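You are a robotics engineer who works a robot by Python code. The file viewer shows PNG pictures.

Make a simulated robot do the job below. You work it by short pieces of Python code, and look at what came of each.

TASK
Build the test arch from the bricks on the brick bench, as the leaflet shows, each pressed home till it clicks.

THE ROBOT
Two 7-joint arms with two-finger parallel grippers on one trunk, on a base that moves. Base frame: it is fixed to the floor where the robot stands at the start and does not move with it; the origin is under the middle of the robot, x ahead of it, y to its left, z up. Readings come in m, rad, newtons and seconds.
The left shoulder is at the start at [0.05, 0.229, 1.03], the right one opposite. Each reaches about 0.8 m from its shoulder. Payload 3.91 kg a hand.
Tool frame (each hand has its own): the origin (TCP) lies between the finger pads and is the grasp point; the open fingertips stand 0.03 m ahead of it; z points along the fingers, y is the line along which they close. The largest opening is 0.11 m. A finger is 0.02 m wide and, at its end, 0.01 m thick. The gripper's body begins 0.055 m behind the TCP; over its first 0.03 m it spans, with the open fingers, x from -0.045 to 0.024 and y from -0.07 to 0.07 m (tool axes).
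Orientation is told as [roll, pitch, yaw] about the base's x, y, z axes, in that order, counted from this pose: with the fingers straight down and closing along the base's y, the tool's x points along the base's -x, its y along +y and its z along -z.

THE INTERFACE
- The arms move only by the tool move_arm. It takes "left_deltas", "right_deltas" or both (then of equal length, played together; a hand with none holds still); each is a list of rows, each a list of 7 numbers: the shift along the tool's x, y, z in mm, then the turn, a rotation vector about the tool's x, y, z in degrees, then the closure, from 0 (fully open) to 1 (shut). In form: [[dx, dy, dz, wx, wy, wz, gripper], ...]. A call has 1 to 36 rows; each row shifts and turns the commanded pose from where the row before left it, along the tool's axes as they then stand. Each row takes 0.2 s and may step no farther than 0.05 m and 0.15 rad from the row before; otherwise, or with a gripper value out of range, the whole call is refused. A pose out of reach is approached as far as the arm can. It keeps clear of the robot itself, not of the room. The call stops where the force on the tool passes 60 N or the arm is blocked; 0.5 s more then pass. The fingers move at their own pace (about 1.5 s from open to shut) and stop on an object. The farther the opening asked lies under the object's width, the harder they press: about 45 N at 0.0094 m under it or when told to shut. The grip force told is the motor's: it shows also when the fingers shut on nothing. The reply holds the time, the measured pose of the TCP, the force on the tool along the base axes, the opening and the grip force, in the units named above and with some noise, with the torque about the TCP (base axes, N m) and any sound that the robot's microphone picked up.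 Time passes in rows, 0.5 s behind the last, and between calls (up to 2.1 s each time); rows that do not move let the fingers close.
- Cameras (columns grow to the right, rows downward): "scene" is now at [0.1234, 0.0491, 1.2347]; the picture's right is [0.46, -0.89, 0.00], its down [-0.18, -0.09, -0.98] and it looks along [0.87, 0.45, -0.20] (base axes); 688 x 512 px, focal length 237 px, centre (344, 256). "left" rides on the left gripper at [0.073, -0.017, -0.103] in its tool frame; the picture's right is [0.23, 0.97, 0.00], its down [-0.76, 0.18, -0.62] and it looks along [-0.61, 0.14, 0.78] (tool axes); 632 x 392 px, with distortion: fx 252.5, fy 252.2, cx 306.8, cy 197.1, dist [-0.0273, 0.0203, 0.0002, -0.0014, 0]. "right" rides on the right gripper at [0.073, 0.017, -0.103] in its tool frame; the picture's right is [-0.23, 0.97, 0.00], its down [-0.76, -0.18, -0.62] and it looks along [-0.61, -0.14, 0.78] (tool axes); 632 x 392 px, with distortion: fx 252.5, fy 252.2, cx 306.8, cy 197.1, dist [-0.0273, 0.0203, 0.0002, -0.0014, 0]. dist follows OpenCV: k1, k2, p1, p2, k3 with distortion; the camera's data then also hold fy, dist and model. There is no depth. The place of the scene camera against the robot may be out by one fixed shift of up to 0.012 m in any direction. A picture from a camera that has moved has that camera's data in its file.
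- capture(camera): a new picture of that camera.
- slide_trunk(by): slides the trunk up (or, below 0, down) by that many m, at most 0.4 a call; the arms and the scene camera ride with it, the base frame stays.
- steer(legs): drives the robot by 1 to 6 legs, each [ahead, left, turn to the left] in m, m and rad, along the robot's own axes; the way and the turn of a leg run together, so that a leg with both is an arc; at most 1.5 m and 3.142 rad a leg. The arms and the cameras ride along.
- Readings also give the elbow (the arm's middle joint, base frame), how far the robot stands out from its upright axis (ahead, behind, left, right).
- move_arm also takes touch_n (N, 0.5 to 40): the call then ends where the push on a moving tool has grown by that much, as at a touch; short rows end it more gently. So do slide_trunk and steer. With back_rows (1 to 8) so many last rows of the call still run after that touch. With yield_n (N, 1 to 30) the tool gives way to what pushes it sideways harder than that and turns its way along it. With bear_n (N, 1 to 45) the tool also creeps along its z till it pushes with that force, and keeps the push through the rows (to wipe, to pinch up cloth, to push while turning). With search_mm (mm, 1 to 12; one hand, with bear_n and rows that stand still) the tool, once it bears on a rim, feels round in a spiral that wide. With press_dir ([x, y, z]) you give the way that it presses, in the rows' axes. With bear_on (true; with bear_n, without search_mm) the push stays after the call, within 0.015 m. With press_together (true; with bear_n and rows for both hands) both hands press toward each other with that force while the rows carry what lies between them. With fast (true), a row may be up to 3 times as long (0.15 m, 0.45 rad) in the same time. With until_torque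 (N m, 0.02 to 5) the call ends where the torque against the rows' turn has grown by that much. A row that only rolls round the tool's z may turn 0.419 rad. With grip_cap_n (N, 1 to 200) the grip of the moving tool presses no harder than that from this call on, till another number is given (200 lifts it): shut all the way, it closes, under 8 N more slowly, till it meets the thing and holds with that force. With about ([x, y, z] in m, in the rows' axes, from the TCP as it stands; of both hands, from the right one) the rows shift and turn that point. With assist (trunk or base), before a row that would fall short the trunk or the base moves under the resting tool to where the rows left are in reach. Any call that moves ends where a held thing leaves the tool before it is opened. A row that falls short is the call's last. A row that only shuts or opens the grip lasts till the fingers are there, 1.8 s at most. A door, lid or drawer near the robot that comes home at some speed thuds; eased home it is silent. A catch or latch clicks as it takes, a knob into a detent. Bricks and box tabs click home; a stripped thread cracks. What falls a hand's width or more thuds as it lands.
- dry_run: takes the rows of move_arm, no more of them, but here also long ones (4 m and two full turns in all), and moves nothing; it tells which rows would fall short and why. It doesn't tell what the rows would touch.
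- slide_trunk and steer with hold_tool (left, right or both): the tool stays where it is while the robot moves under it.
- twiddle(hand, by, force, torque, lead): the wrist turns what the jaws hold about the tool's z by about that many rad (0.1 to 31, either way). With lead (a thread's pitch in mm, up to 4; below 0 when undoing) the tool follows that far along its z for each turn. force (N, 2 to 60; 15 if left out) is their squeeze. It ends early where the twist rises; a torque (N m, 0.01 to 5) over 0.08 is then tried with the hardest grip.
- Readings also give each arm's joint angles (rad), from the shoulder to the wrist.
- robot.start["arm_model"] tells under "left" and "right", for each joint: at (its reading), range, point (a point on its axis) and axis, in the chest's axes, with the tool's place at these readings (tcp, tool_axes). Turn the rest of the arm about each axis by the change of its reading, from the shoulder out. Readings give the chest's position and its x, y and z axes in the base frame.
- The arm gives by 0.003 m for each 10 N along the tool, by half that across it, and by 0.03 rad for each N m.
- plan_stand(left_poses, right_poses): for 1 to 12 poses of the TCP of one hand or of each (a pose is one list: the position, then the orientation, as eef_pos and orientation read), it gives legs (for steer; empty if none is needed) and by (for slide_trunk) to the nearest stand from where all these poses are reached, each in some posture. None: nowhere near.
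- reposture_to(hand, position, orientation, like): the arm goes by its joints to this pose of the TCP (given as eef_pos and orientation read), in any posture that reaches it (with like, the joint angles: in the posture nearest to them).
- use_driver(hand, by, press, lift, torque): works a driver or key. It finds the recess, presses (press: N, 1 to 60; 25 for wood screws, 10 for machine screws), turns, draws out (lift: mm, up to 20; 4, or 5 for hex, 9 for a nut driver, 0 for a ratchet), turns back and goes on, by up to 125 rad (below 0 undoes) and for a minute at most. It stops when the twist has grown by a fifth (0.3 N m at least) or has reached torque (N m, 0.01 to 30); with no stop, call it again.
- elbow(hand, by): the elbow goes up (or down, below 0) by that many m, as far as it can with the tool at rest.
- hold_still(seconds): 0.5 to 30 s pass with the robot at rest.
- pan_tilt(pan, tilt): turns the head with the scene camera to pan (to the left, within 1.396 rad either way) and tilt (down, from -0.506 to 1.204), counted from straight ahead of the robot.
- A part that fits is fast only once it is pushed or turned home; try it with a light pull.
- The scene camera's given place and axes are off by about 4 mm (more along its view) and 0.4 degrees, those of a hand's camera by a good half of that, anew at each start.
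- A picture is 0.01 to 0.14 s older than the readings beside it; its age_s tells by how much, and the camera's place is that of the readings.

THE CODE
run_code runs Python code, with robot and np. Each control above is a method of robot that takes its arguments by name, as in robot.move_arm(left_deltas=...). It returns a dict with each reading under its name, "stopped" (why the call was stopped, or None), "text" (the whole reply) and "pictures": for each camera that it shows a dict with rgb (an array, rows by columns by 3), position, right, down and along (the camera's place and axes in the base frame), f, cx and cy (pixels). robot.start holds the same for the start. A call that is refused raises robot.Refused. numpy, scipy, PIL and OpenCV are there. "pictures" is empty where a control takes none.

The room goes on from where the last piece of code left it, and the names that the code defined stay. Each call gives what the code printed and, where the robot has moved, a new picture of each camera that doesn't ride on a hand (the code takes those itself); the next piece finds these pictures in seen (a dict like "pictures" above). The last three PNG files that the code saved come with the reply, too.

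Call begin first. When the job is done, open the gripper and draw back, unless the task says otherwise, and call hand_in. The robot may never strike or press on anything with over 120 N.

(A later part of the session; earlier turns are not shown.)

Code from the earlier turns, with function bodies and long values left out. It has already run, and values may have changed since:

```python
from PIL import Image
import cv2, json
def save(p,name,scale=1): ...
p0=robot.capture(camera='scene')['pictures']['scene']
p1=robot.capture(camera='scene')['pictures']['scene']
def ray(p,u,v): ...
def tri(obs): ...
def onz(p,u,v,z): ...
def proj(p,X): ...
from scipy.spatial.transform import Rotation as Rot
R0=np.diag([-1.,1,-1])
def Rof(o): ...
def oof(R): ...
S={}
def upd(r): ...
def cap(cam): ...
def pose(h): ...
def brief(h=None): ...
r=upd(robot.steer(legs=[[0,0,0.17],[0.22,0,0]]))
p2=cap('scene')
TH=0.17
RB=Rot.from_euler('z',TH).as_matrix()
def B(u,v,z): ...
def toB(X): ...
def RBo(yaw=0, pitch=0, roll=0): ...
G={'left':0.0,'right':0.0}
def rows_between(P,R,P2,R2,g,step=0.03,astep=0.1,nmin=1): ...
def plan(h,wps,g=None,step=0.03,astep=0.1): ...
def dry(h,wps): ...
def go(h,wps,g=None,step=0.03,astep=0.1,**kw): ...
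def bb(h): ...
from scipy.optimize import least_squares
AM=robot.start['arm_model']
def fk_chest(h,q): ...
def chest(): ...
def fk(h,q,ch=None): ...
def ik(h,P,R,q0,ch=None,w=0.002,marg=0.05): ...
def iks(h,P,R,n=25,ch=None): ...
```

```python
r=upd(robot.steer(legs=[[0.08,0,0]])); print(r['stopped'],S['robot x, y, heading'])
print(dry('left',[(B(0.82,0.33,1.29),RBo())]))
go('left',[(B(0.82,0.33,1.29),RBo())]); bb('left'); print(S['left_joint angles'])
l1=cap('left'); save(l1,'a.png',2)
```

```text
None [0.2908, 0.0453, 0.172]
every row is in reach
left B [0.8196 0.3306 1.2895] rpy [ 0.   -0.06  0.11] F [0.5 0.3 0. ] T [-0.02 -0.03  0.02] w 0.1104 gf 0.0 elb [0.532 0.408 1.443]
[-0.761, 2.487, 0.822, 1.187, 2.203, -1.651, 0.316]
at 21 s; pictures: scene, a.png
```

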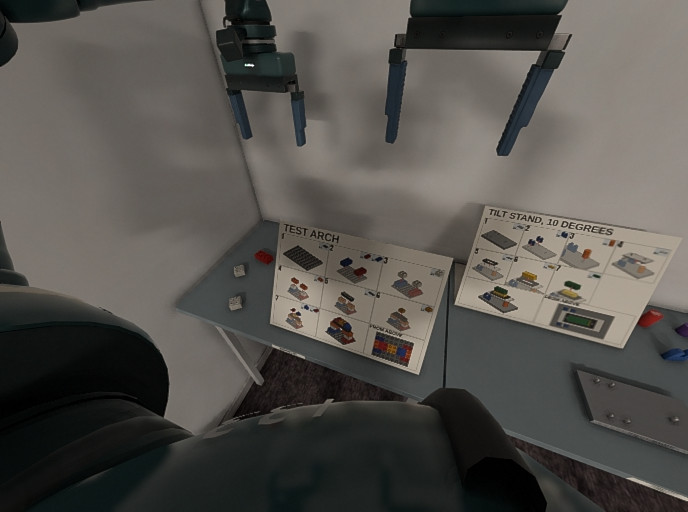

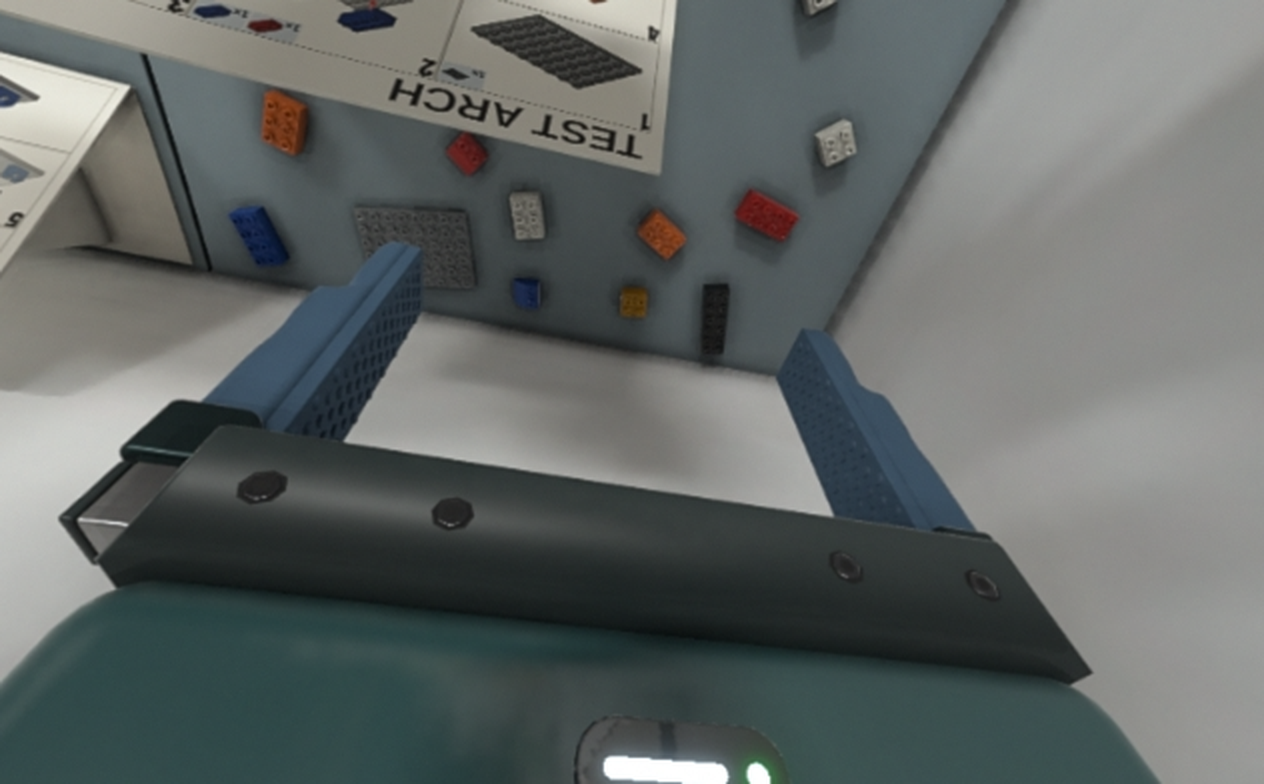

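```python
def rect(p,O,ex,ey,w,h,res):
    # image: columns along ex, rows along ey, origin top-left O
    jj,ii=np.meshgrid(np.arange(int(w/res)),np.arange(int(h/res)))
    X=O+jj[...,None]*res*ex+ii[...,None]*res*ey
    uv=proj(p,X.reshape(-1,3)).reshape(*jj.shape,2).astype(np.float32)
    return cv2.remap(p['rgb'],uv[...,0],uv[...,1],cv2.INTER_CUBIC)
def top(p,u0,u1,v0,v1,z,res=0.001,grid=0.05,gain=1.0):
    im=rect(p,B(u1,v1,z),B(0,-1,0),B(-1,0,0),v1-v0,u1-u0,res)
    im=np.clip(im.astype(float)*gain,0,255).astype(np.uint8)
    if grid:
        for u in np.arange(np.ceil(u0/grid)*grid,u1,grid):
            y=int(round((u1-u)/res));cv2.line(im,(0,y),(12,y),(255,255,0),1);cv2.putText(im,'%.3f'%u,(14,y+4),0,0.4,(255,255,0),1)
        for v in np.arange(np.ceil(v0/grid)*grid,v1,grid):
            x=int(round((v1-v)/res));cv2.line(im,(x,0),(x,12),(255,255,0),1);cv2.putText(im,'%.3f'%v,(x-16,24),0,0.4,(255,255,0),1)
    return im
def sv(im,n): Image.fromarray(im).save(n)
sv(top(l1,0.6,1.25,-0.2,0.75,0.815,0.0007,gain=1.3),'a.png')
for k,(a,b) in {'orangeA':(284,122),'blue24':(259,235),'plate':(418,247),'redslope':(467,153),'white23':(527,215),'blueslope':(527,292),'orangeB':(662,234),'yellow':(633,302),'black':(715,318),'red24':(767,215),'white2':(836,143)}.items():
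    print(k,toB(onz(l1,a/2,b/2,0.815)))
for a,b in [(210,270),(778,376),(830,330),(1005,0)]: print(toB(onz(l1,a/2,b/2,0.80)))
print(toB(tri([(l1,660/2,173/2),(p0,634/2,320/2),(p1,641/2,459/2)])[0]))
```

```text
orangeA [0.9218 0.0076 0.815 ]
blue24 [ 1.0551 -0.0413  0.815 ]
plate [1.0282 0.1408 0.815 ]
redslope [0.9094 0.1921 0.815 ]
white23 [0.9609 0.2625 0.815 ]
blueslope [1.0579 0.2747 0.815 ]
orangeB [0.9472 0.4191 0.815 ]
yellow [1.0413 0.4083 0.815 ]
black [1.0393 0.5186 0.815 ]
red24 [0.8979 0.5299 0.815 ]
white2 [0.8102 0.5699 0.815 ]
[ 1.1256 -0.1195  0.8   ]
[1.1174 0.6479 0.8   ]
[1.0283 0.6844 0.8   ]
[0.6666 0.669  0.8   ]
[0.8237 0.3568 1.0727]
at 21 s; pictures: a.png
```

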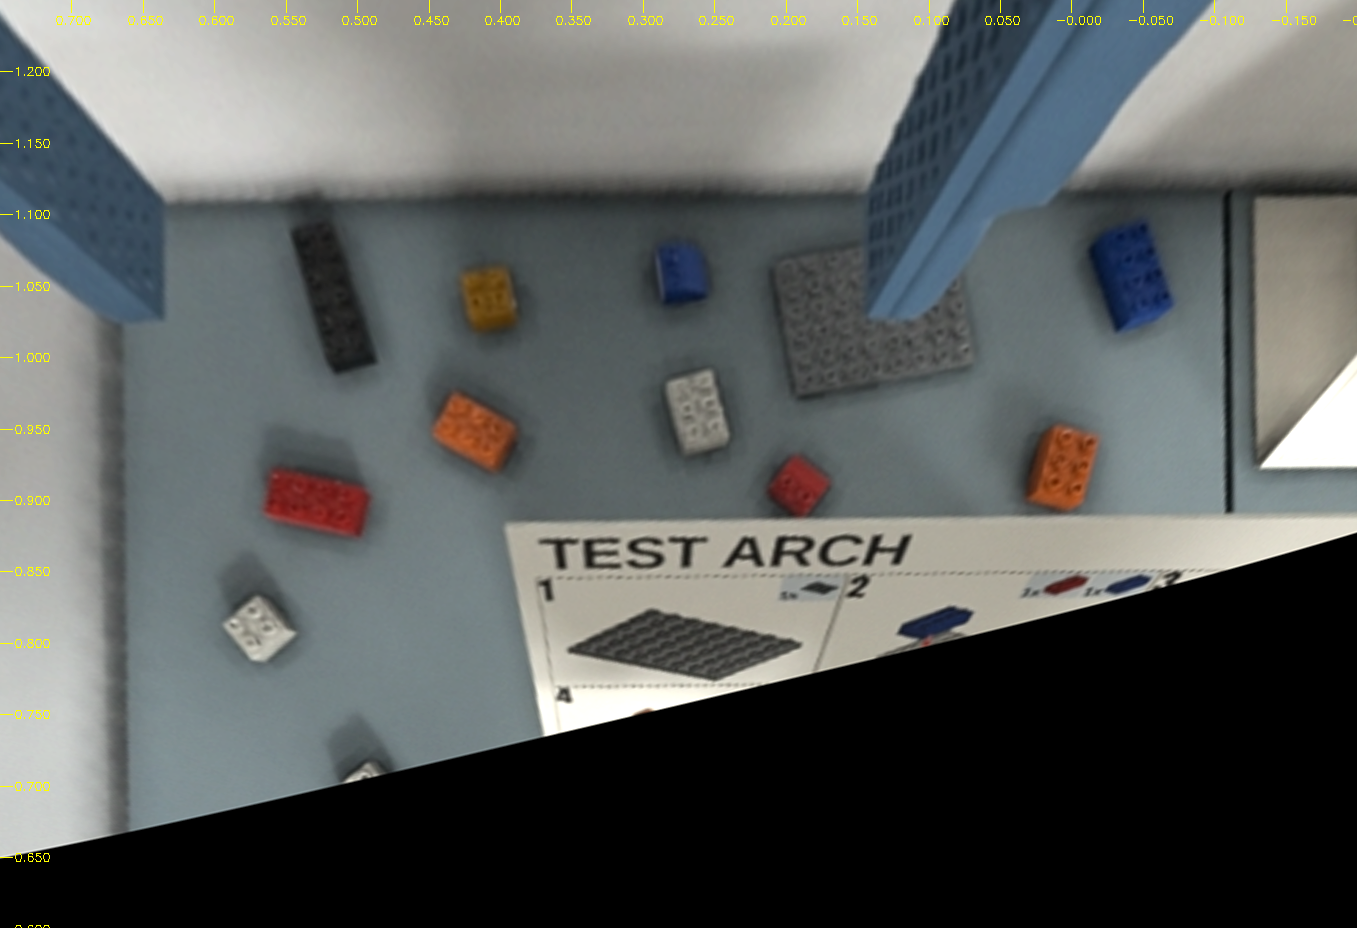

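```python
print(dry('right',[(B(0.66,-0.30,1.30),RBo())]))
go('right',[(B(0.66,-0.30,1.30),RBo())]); bb('right')
w=[(B(0.68,0.30,1.25),RBo()),(B(0.70,0.27,1.06),RBo(pitch=-35))]
print(dry('left',w))
for m,q,e in iks('left',*w[-1]): print(round(m,2),q.round(2),e.round(3))
```

```text
every row is in reach
right B [ 0.6609 -0.2991  1.3015] rpy [ 0.17 -0.06  0.34] F [-0.7 -0.6  0.4] T [-0.01  0.02  0.01] w 0.1102 gf 0.0 elb [ 0.469 -0.498  1.368]
every row is in reach
0.1 [ 1.32  1.33 -1.53  2.42 -2.33  1.23 -1.93] [0.435 0.525 1.246]
0.1 [ 1.03  1.32 -1.22  2.42 -2.34  1.28 -1.98] [0.431 0.524 1.225]
0.1 [ 0.29  1.01 -0.35  2.42  0.7  -1.57  0.85] [0.412 0.487 1.109]
0.1 [ 0.82  1.29 -0.99  2.42  0.79 -1.32  1.12] [0.427 0.522 1.207]
0.1 [ 0.16  0.55 -0.05  2.42  0.48 -1.84  0.45] [0.407 0.39  1.01 ]
0.1 [ 0.27  0.98 -0.32  2.42  0.69 -1.59  0.83] [0.411 0.483 1.103]
0.1 [ 0.38  1.11 -0.47  2.42  0.74 -1.5   0.94] [0.416 0.502 1.138]
0.1 [ 0.16  0.57 -0.06  2.42 -2.64  1.83 -2.67] [0.407 0.396 1.014]
0.1 [ 0.67  1.26 -0.82  2.42 -2.36  1.37 -2.07] [0.424 0.519 1.19 ]
0.1 [-0.63  2.3   0.21  2.42 -2.44  0.73 -1.32] [0.485 0.457 1.426]
0.1 [ 0.18  0.74 -0.15  2.42 -2.55  1.74 -2.51] [0.407 0.436 1.045]
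0.05 [-1.1   1.88  0.83  2.42  0.82 -1.07  1.37] [0.449 0.519 1.306]
0.05 [-0.59  2.52  0.09  2.42  0.54 -0.6   2.11] [0.502 0.409 1.467]
0.05 [ 0.16  0.24  0.08  2.42  0.27 -1.96  0.14] [0.414 0.305 0.975]
at 23 s; pictures: scene
```

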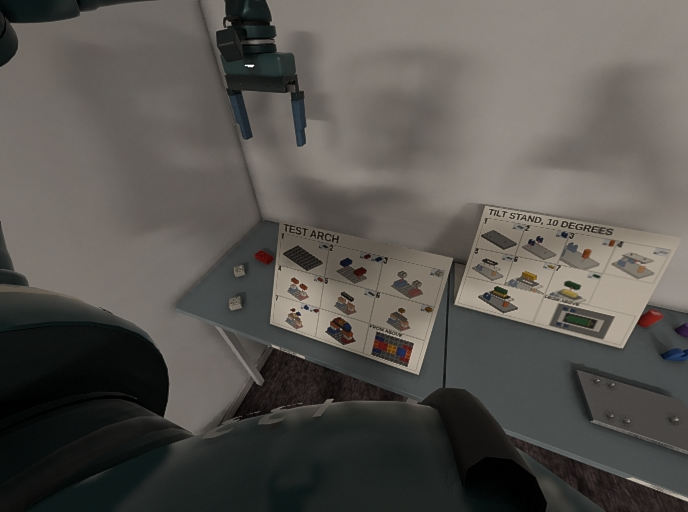

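```python
go('left',w); bb('left'); print(S['left_joint angles'])
l2=cap('left'); save(l2,'a.png',2)
TL=B(0.826,0.359,1.071);BL=B(0.686,0.361,0.807)
ey=(BL-TL)/np.linalg.norm(BL-TL);ex=B(0,-1,0)
sv(rect(l2,TL-0.01*ex-0.01*ey,ex,ey,0.45,0.32,0.00033),'b.png')
```

```text
left B [0.7008 0.2717 1.0613] rpy [  0.06 -34.89  -0.23] F [1.  0.  0.4] T [0.03 0.01 0.  ] w 0.1104 gf 0.1 elb [0.463 0.508 1.347]
[-0.833, 2.004, 0.518, 2.417, 0.81, -0.956, 1.492]
at 26 s; pictures: scene, a.png, b.png
```

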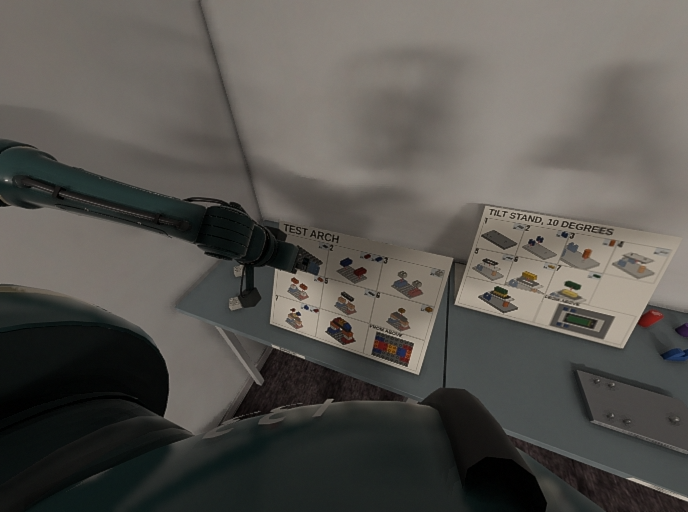

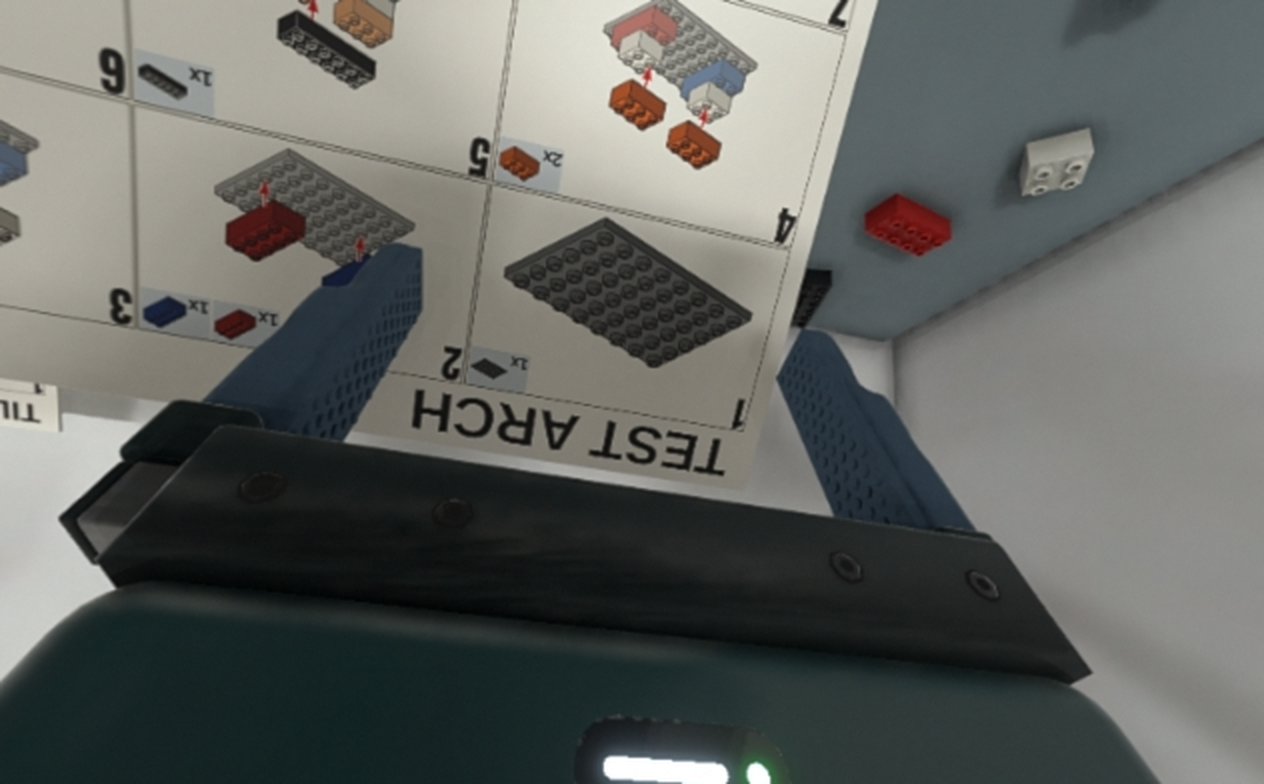

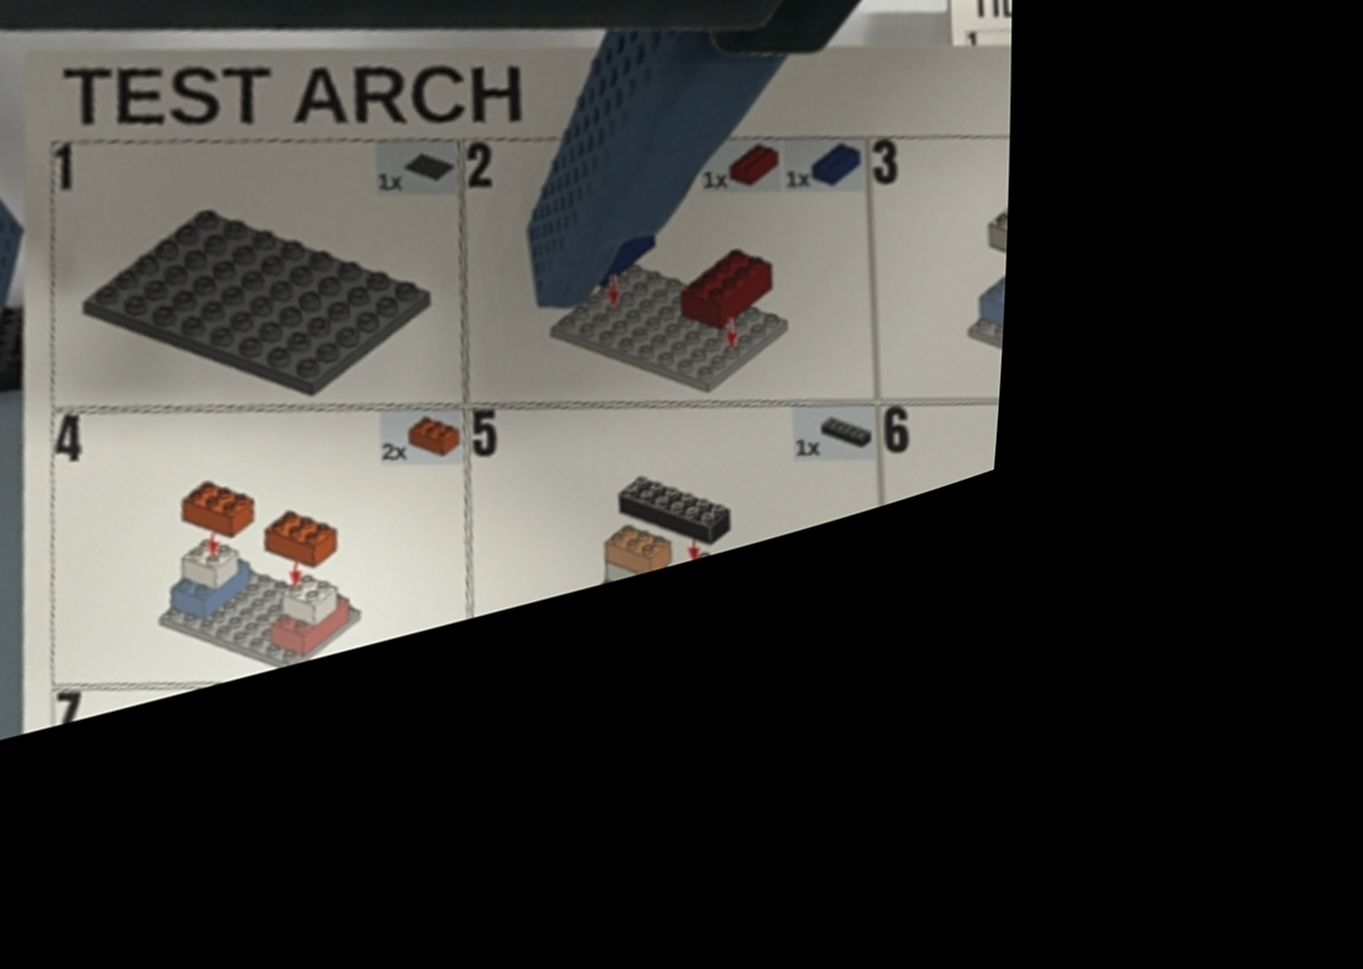

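```python
nrm=np.cross(ey,ex); print(toB(nrm))
P00=B(0.70,0.27,1.06)
L={}
def leafview(dx,dy,dn=0.02):
    P=P00+dx*ex+dy*ey-dn*nrm*np.sign(toB(nrm)[2])
    t=dry('left',[(P,RBo(pitch=-35))])
    if 'every row' not in t: print(t); return
    go('left',[(P,RBo(pitch=-35))]); return cap('left')
def panel(p,c,r,res=0.0002):
    return rect(p,TL+(0.005+0.136*c)*ex+(0.033+0.091*r)*ey,ex,ey,0.142,0.097,res)
L[1,0]=leafview(0.115,0.0); L[2,0]=leafview(0.25,0.0)
L[2,1]=leafview(0.25,0.09); L[1,1]=leafview(0.115,0.09); L[0,1]=leafview(-0.02,0.09)
sv(np.hstack([panel(L[1,0],1,0),panel(L[2,0],2,0)]),'a.png')
sv(np.hstack([panel(L[0,1],0,1),panel(L[1,1],1,1)]),'b.png')
sv(panel(L[2,1],2,1),'c.png')
bb('left')
```

```text
[-0.8834  0.      0.4685]
left hand would fall short: row 1, 2, 3 (row 1: joint 1, 2 at its end (1 is at the shoulder); short by 0.02 m and 0.0 rad; another posture of the arm reaches the last pose; with assist the robot looks for a place from which the rows are in reach)
left hand would fall short: row 1, 2, 3, 4 (row 1: joint 1, 2 at its end (1 is at the shoulder); short by 0.018 m and 0.0 rad; another posture of the arm reaches the last pose; with assist the robot looks for a place from which the rows are in reach)
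left hand would fall short: row 2 (row 2: joint 1, 2 at its end (1 is at the shoulder); short by 0.046 m and 0.0 rad; another posture of the arm reaches the last pose; with assist the robot looks for a place from which the rows are in reach)
Traceback (most recent call last):
  File "code12", line 14, in <module>
    sv(np.hstack([panel(L[1,0],1,0),panel(L[2,0],2,0)]),'a.png')
                                    ~~~~~^^^^^^^^^^^^
  File "code12", line 11, in panel
    return rect(p,TL+(0.005+0.136*c)*ex+(0.033+0.091*r)*ey,ex,ey,0.142,0.097,res)
  File "code9", line 6, in rect
    uv=proj(p,X.reshape(-1,3)).reshape(*jj.shape,2).astype(np.float32)
       ~~~~^^^^^^^^^^^^^^^^^^^
  File "code4", line 19, in proj
    X=np.atleast_2d(X)-np.array(p['position'])
                                ~^^^^^^^^^^^^
TypeError: 'NoneType' object is not subscriptable
at 29 s; pictures: scene
```

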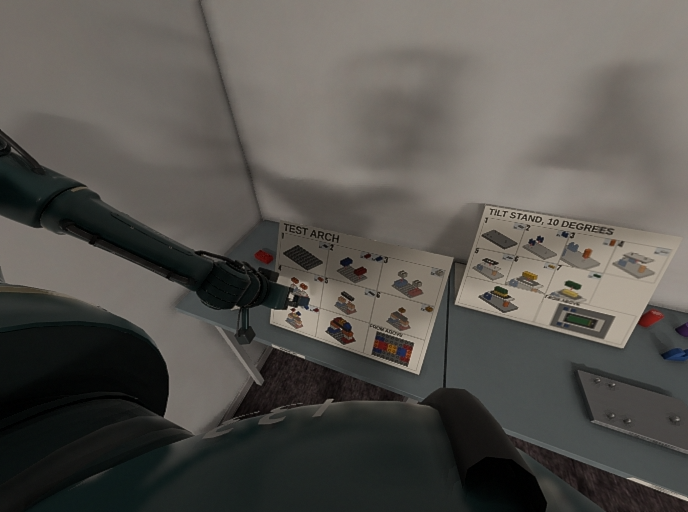

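```python
print([k for k in L if L[k] is not None]); bb('left')
w=[(B(0.66,0.30,1.05),RBo(pitch=-35)),(B(0.70,0.30,1.25),RBo(pitch=-10))]
print(dry('left',w)); go('left',w); bb('left'); print(S['left_joint angles'])
for m,q,e in iks('left',*w[-1]): print(round(m,2),q.round(2),e.round(3))
sv(np.hstack([panel(L[k],*k) for k in L if L[k] is not None]),'a.png')
```

```text
[(1, 0), (0, 1)]
left B [0.6749 0.2916 0.9686] rpy [  0.17 -35.01  -0.34] F [-0.4 -0.   0.2] T [-0.02  0.01  0.02] w 0.1104 gf 0.1 elb [0.49  0.5   1.333]
every row is in reach
left B [0.6612 0.2983 1.046 ] rpy [  0.34 -34.89  -0.29] F [-0.1  0.1  0.2] T [0.   0.02 0.01] w 0.1104 gf 0.1 elb [0.432 0.503 1.388]
[-0.494, 2.07, 0.01, 2.512, 0.602, -0.798, 1.669]
0.48 [-0.53  2.08  0.89  1.97  1.97 -1.53  0.76] [0.44  0.494 1.402]
0.46 [-0.57  2.07  0.95  1.97  1.95 -1.55  0.77] [0.442 0.496 1.396]
0.39 [-0.36  2.18  0.65  1.97  2.06 -1.4   0.7 ] [0.425 0.478 1.436]
0.25 [ 2.12  1.15 -1.65  1.97 -1.32  1.75 -2.3 ] [0.469 0.505 1.342]
0.2 [-0.19  2.36  0.37  1.97  2.23 -1.22  0.58] [0.407 0.443 1.485]
0.18 [-0.18  2.39  0.35  1.97  2.25 -1.2   0.56] [0.405 0.438 1.49 ]
0.14 [ 1.85  1.14 -1.33  1.97 -1.39  1.87 -2.28] [0.485 0.504 1.313]
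0.05 [-1.1   1.99  1.59  1.97  1.8  -1.79  0.85] [0.474 0.506 1.333]
0.05 [ 1.66  1.11 -1.09  1.97 -1.44  1.96 -2.26] [0.498 0.5   1.29 ]
0.05 [ 1.66  1.11 -1.09  1.97 -1.44  1.96 -2.26] [0.498 0.5   1.29 ]
0.05 [ 1.66  1.11 -1.09  1.97 -1.44  1.96 -2.26] [0.498 0.5   1.29 ]
0.05 [ 1.66  1.11 -1.09  1.97 -1.44  1.96 -2.26] [0.498 0.5   1.29 ]
at 30 s; pictures: scene, a.png
```

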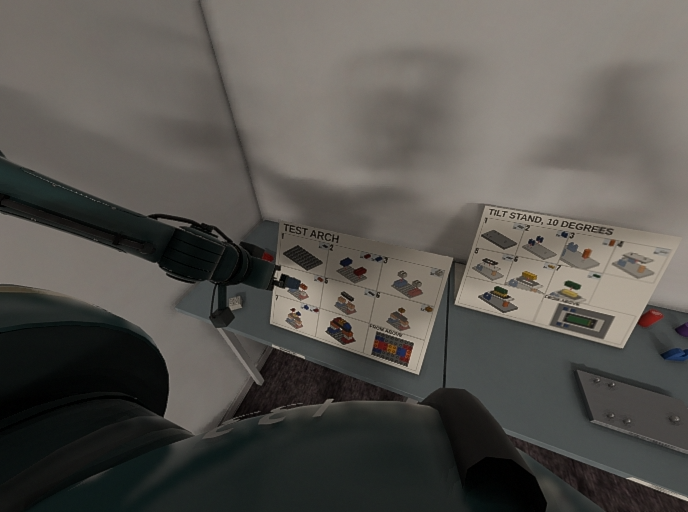

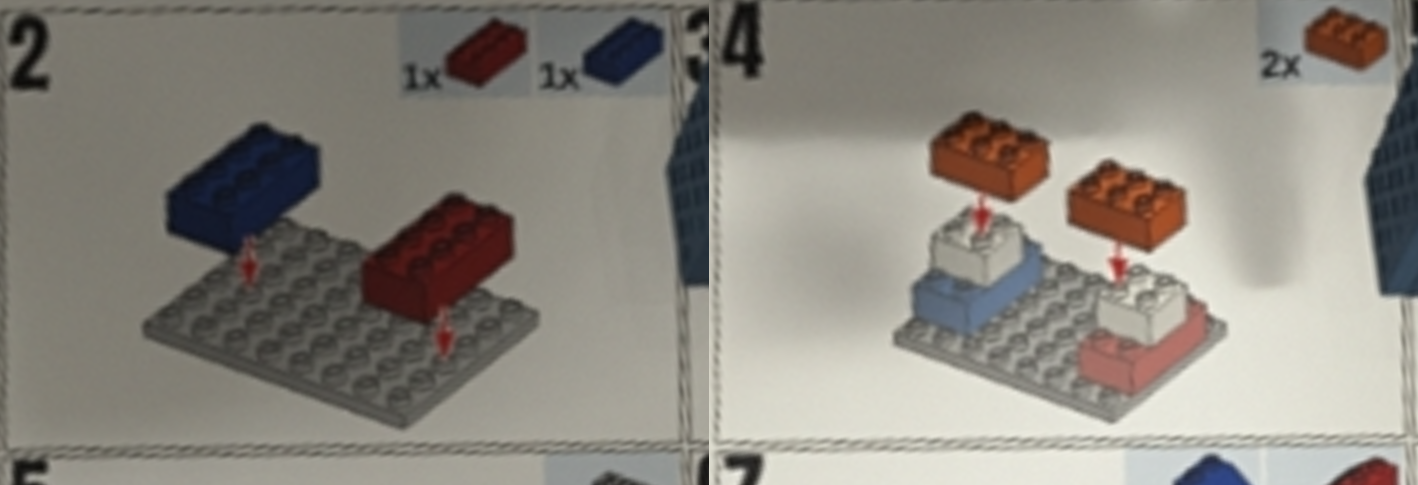

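```python
r=go('left',[(B(0.72,0.30,1.10),RBo(pitch=-25)),(B(0.72,0.30,1.25),RBo(pitch=-10))]); print(r['text']); bb('left')
```

```text
clock: 32.1
left_eef_pos: [0.6609, 0.4211, 1.2498]
left_orientation: [-0.004, -0.176, 0.175]
left_contact_force: [-0.6, 0.1, -0.3]
left_torque: [0.01, 0.01, -0.03]
left_gripper_width: 0.1104
left_gripper_force: 0.1
left_joint angles: [-0.293, 2.339, 0.459, 1.892, 2.19, -1.253, 0.578]
left_elbow: [0.3447, 0.5118, 1.4742]
right_eef_pos: [0.7009, -0.1829, 1.3016]
right_orientation: [0.0, 0.0, 0.172]
right_contact_force: [1.2, -0.1, -0.1]
right_torque: [0.0, 0.02, 0.0]
right_gripper_width: 0.1102
right_gripper_force: 0.1
right_joint angles: [2.257, 1.107, -1.648, 1.887, -1.089, 1.972, -2.274]
right_elbow: [0.5457, -0.4078, 1.361]
left joints allow a turn about the tool's z of: [3.665, -2.618]
trunk travel left (down, up): [-0.488, 0.015]
robot x, y, heading: [0.2911, 0.0454, 0.172]
stands out: [0.46, 0.295, 0.521, 0.561]
chest position: [0.2924, 0.0518, 1.2667]
chest axes: [[0.985, 0.1723, 0.0], [-0.1723, 0.985, -0.0001], [0.0, 0.0001, 1.0]]
head pan, tilt: [0.351, 0.75]
left B [0.7226 0.3032 1.2498] rpy [ -0.23 -10.08   0.29] F [-0.6  0.2 -0.3] T [ 0.01  0.01 -0.03] w 0.1104 gf 0.1 elb [0.426 0.446 1.474]
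at 32 s; pictures: scene
```

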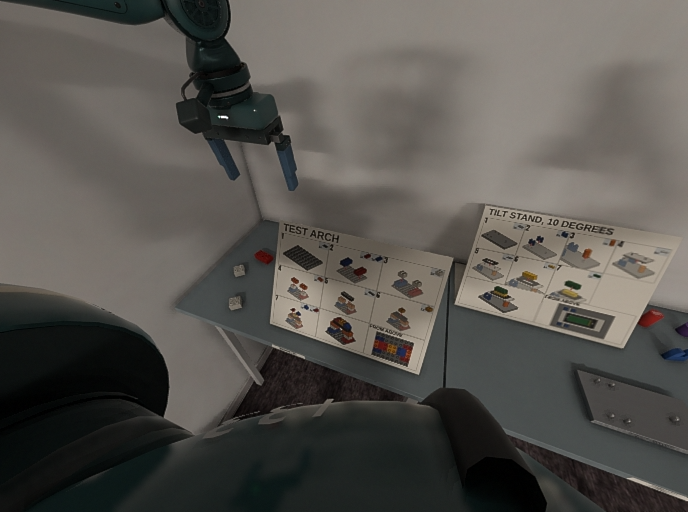

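```python
STD=('clock','left_eef','right_eef','left_ori','right_ori','left_contact','right_contact','left_torque','right_torque','left_gripper','right_gripper','left_joint','right_joint','left_elbow','right_elbow','trunk travel','robot x','stands out','chest','head pan','left joints allow','right joints allow')
def extra(r):
    t=[l for l in r['text'].split('\n') if not l.startswith(STD)]
    if t: print('  >>',' | '.join(t))
def upd(r):
    global LAST
    S.update({k:v for k,v in r.items() if k not in('pictures','text')}); LAST=r
    if not r.get('pictures'): extra(r)
    return r
P=B(0.72,0.28,1.25);R=RBo(pitch=-10)
q,e=ik('left',P,R,[2.12,1.15,-1.65,1.97,-1.32,1.75,-2.3]);print(q,e)
try:
    r=upd(robot.reposture_to(hand='left',position=list(P),orientation=list(oof(R)),like=list(q)))
except robot.Refused as ex_: print(ex_)
bb('left');print(S['left_joint angles'])
```

```text
[ 2.103   1.0599 -1.6553  1.9135 -1.3284  1.7257 -2.2794] 2.3972937783363326e-06
left B [0.7207 0.281  1.2501] rpy [ 0.06 -9.91 -0.11] F [-0.1 -0.2  0. ] T [ 0.02 -0.02 -0.01] w 0.1104 gf 0.1 elb [0.494 0.491 1.342]
[2.035, 1.065, -1.574, 1.909, -1.349, 1.759, -2.279]
at 38 s; pictures: scene
```

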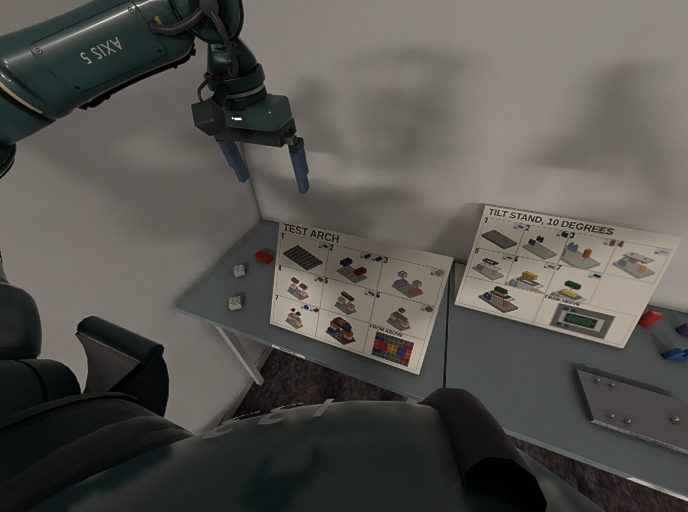

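```python
go('left',[(B(0.72,0.15,1.12),RBo(pitch=-30))]); bb('left')
L[2,0]=leafview(0.25,0.0)
L[2,1]=leafview(0.25,0.09); L[1,1]=leafview(0.115,0.09)
L[1,2]=leafview(0.115,0.175); L[2,2]=leafview(0.25,0.175); L[0,2]=leafview(-0.02,0.175)
def pn(k): return panel(L[k],*k) if L.get(k) is not None else np.zeros((485,709,3),np.uint8)
def hs(ims):
    h=max(i.shape[0] for i in ims); return np.hstack([np.pad(i,((0,h-i.shape[0]),(0,0),(0,0))) for i in ims])
sv(hs([pn((2,0)),pn((1,1))]),'a.png')
sv(hs([pn((2,1)),pn((0,2))]),'b.png')
sv(hs([pn((1,2)),pn((2,2))]),'c.png')
bb('left')
```

```text
left B [0.72   0.1482 1.1186] rpy [ -0.06 -29.97  -0.06] F [0.6 0.5 0.4] T [ 0.   -0.03  0.03] w 0.1104 gf 0.1 elb [0.568 0.439 1.316]
left hand would fall short: row 3, 4, 5, 6 (row 3: joint 3, 5 at its end (1 is at the shoulder); short by 0.006 m and 0.0 rad; another posture of the arm reaches the last pose; with assist the robot looks for a place from which the rows are in reach)
left B [0.6336 0.0208 0.8979] rpy [ -0.06 -34.89  -0.29] F [-0.2 -0.8 -0.6] T [0.04 0.01 0.01] w 0.1104 gf 0.1 elb [0.646 0.254 1.198]
at 46 s; pictures: scene, a.png, b.png, c.png
```

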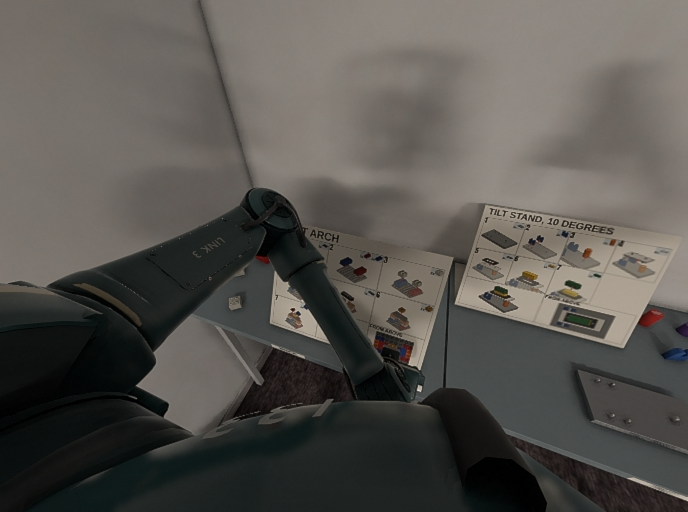

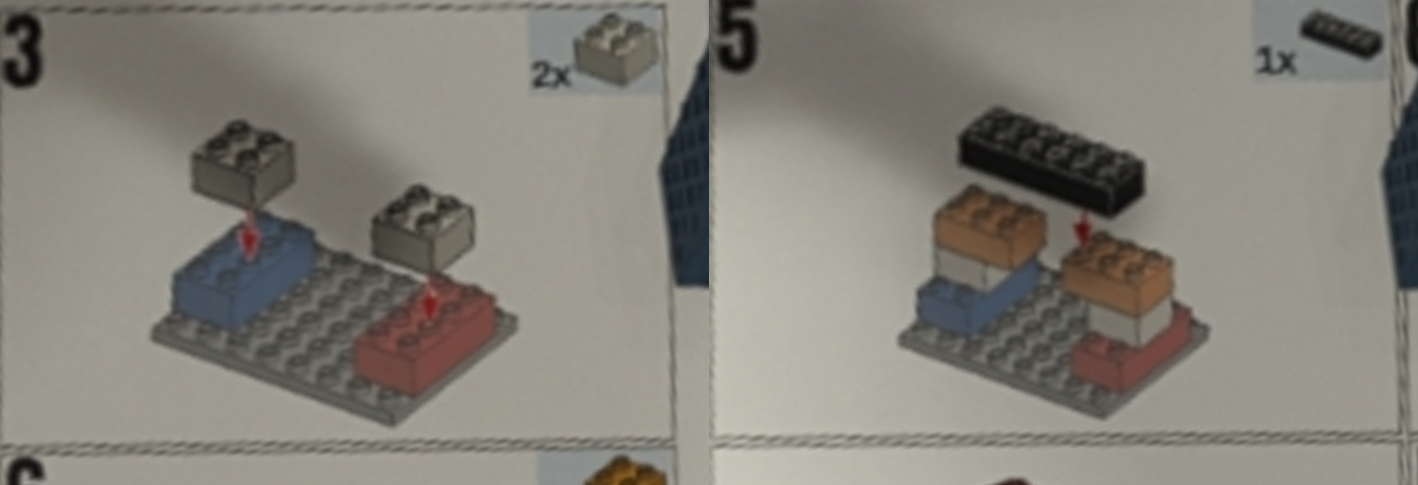

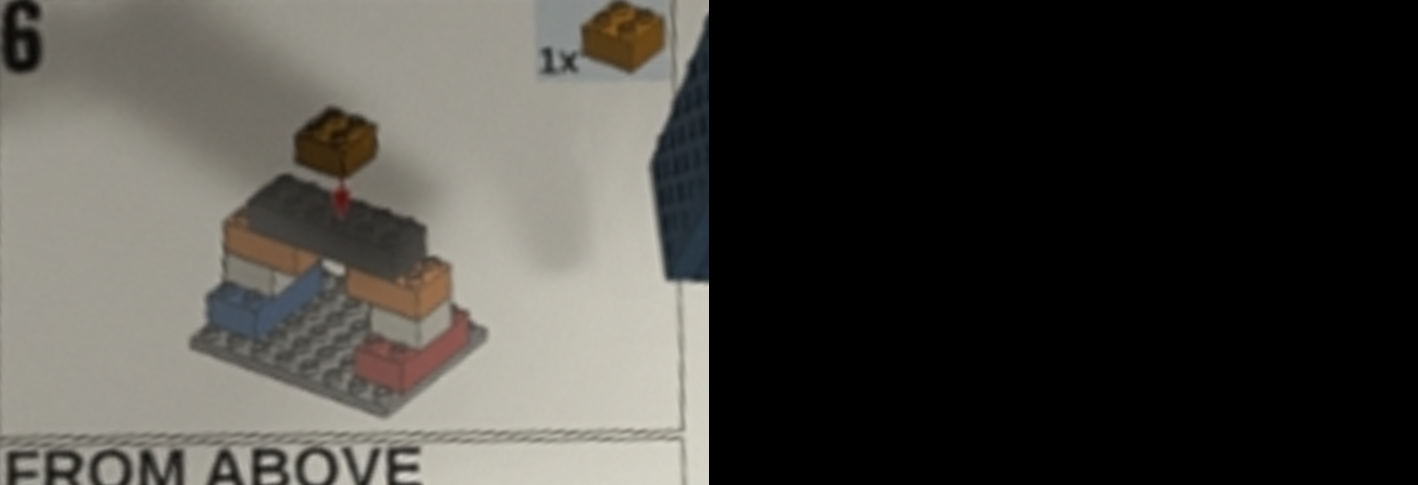

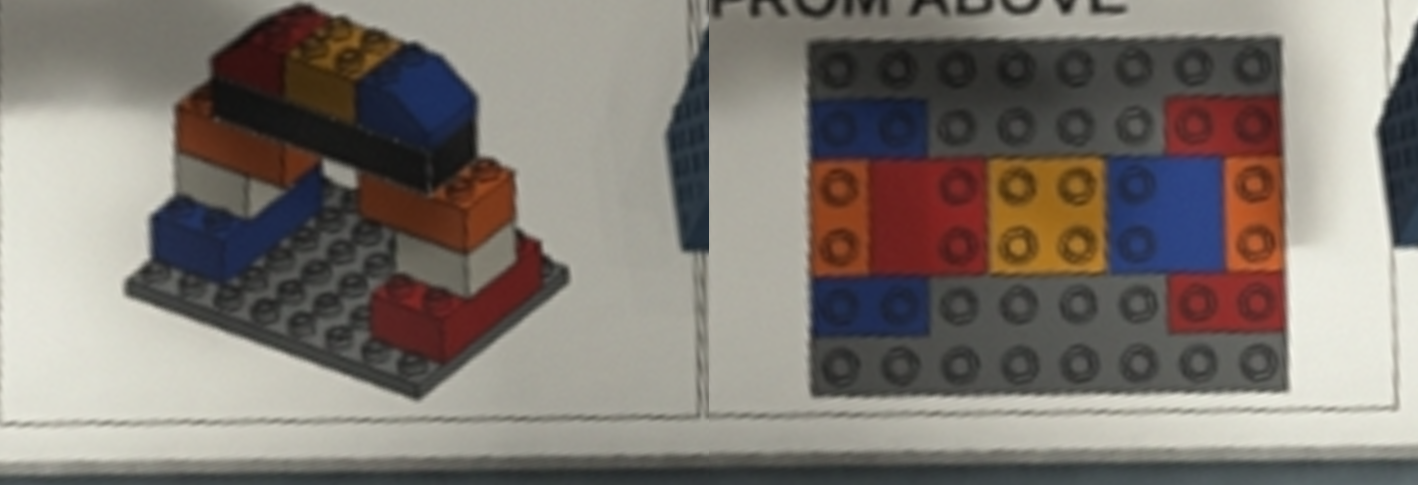

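```python
w=[(B(0.66,0.15,0.98),RBo(pitch=-35)),(B(0.665,0.27,0.97),RBo(pitch=-22))]
print(dry('left',w))
if 'every' in dry('left',w):
    go('left',w); L[0,2]=cap('left')
    sv(rect(L[0,2],TL+0.005*ex+0.205*ey,ex,ey,0.142,0.1,0.00015),'a.png')
bb('left');print(S['left_joint angles'])
```

```text
every row is in reach
left B [0.6662 0.2689 0.9687] rpy [ -0.4  -22.     0.29] F [ 0.7 -0.3  0.1] T [-0.01  0.01  0.  ] w 0.1104 gf 0.1 elb [0.47  0.514 1.265]
[1.681, 1.21, -2.197, 2.323, -2.327, 1.045, -1.784]
at 49 s; pictures: scene, a.png
```

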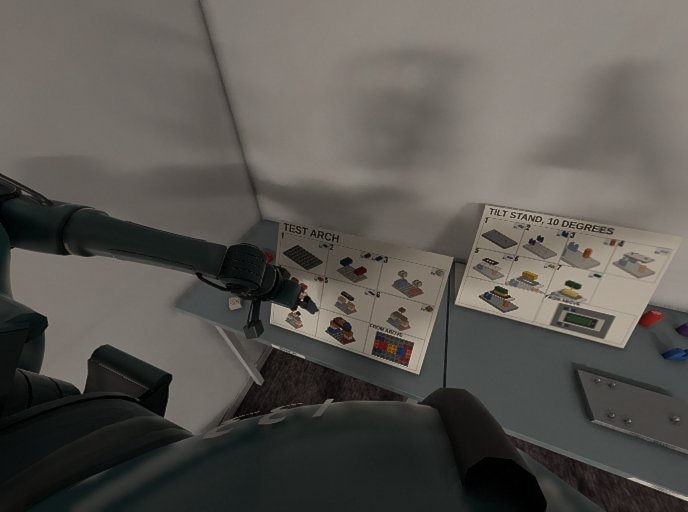

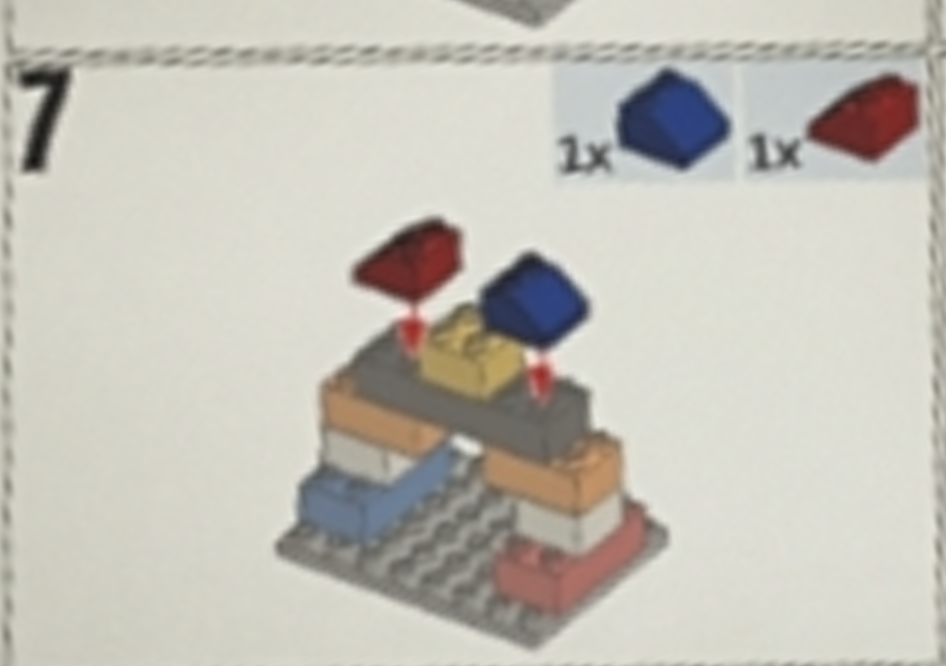

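```python
w=[(B(0.70,0.32,1.10),RBo(pitch=-20)),(B(0.74,0.36,1.25),RBo())]
t=dry('left',w);print(t)
if 'every' in t: go('left',w)
bb('left')
w=[(B(0.62,-0.42,1.20),RBo(yaw=0))]
for y in (130,-130):
    print(y,dry('right',w+[(B(0.62,-0.42,1.20),RBo(yaw=y/2)),(B(0.62,-0.42,1.20),RBo(yaw=y))]))
print(S['right_joint angles'])
```

```text
every row is in reach
left B [0.7344 0.3588 1.2516] rpy [ 0.17 -0.46 -0.  ] F [-0.1 -0.2  1.1] T [ 0.01 -0.03 -0.03] w 0.1104 gf 0.0 elb [0.48  0.494 1.361]
130 right hand would fall short: row 8, 9, 10, 11, 12, 13, 14, 15, 16, 17, 18, 19, 20 (row 8: joint 7 at its end (1 is at the shoulder); short by 0.001 m and 0.14 rad; another posture of the arm reaches the last pose; with assist the robot looks for a place from which the rows are in reach)
-130 every row is in reach
[2.258, 1.112, -1.662, 1.897, -1.093, 1.96, -2.274]
at 51 s; pictures: scene
```

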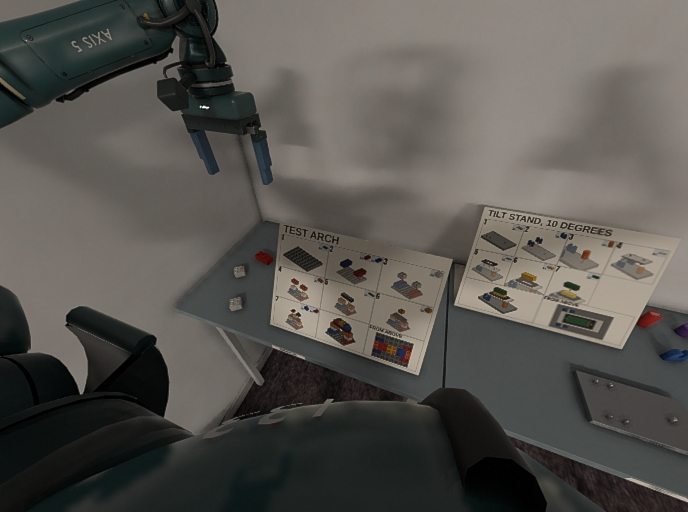

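```python
P=B(0.62,-0.40,1.22)
w=[(P,RBo(yaw=0)),(P,RBo(yaw=-110)),(P,RBo(yaw=-215))]
t=dry('right',w);print(t)
if 'every' in t:
    go('right',w,astep=0.14); r1=cap('right'); save(r1,'a.png',2)
bb('right');print(S['right_joint angles'])
```

```text
every row is in reach
right B [ 0.6195 -0.3987  1.2193] rpy [ -0.06  -0.17 144.61] F [0.4 0.2 0.4] T [ 0.04 -0.03  0.  ] w 0.1102 gf 0.2 elb [ 0.381 -0.536  1.288]
[1.944, 1.518, -1.47, 2.056, -1.314, 1.976, 1.215]
at 58 s; pictures: scene, a.png
```

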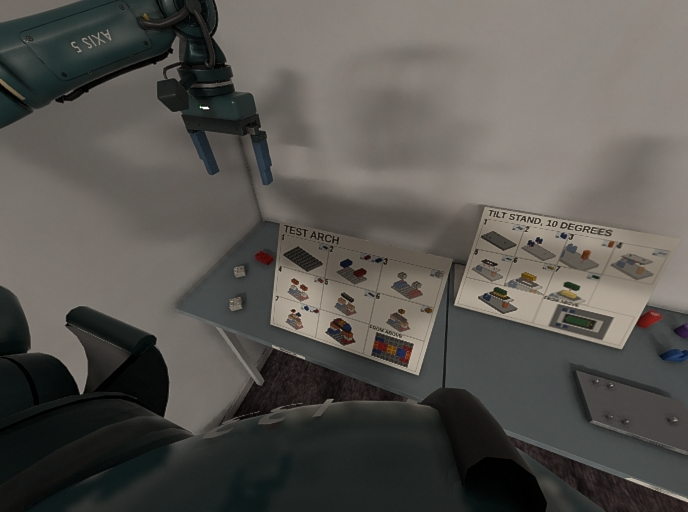

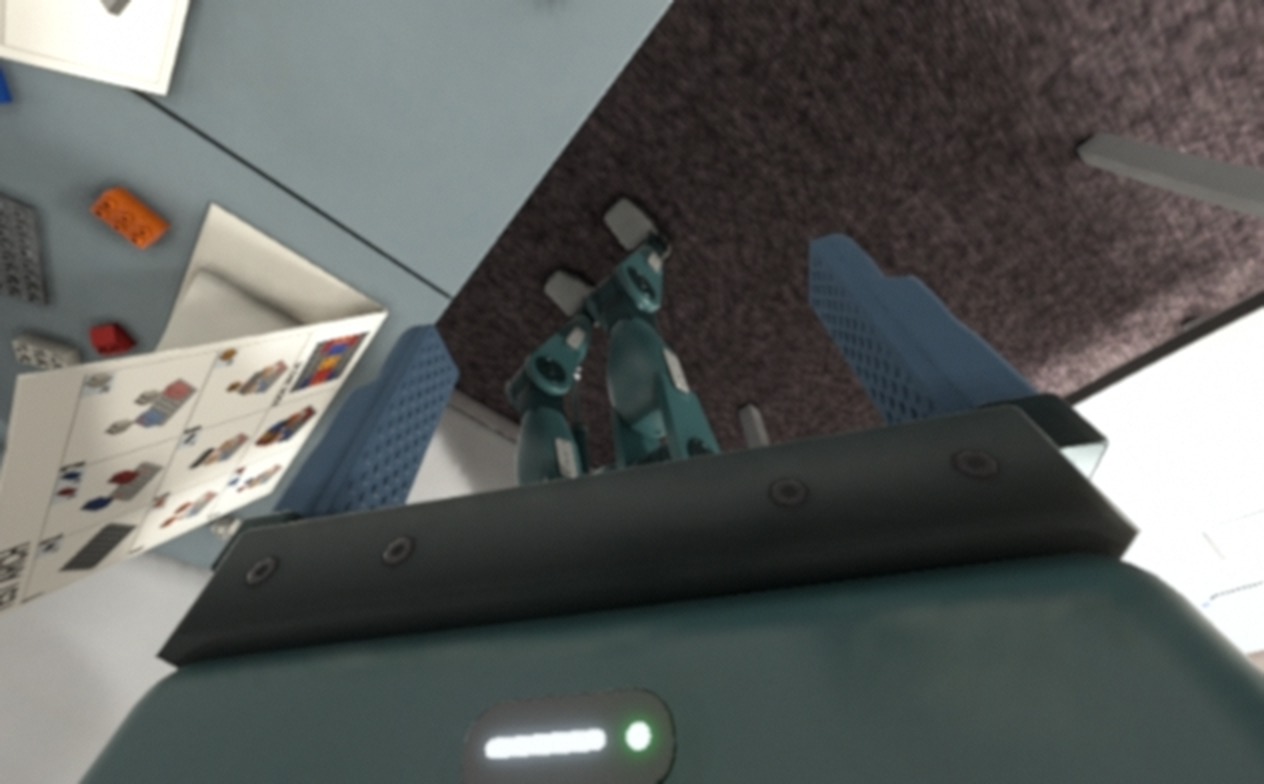

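```python
def tilt(R,deg,ax='y'): return R@Rot.from_euler(ax,deg,degrees=True).as_matrix()
w=[(B(0.52,-0.52,1.05),tilt(RBo(yaw=-240),-25))]
t=dry('right',w);print(t)
if 'every' in t:
    go('right',w,astep=0.14); r2=cap('right'); save(r2,'a.png',2)
bb('right');print(S['right_joint angles'])
```

```text
every row is in reach
right B [ 0.5199 -0.5213  1.0491] rpy [  0.11 -25.1  120.26] F [ 0.   0.2 -0.8] T [-0.04  0.01  0.  ] w 0.1102 gf 0.1 elb [ 0.269 -0.528  1.258]
[1.623, 1.895, -1.745, 1.747, -1.269, 1.726, 0.906]
at 60 s; pictures: scene, a.png
```

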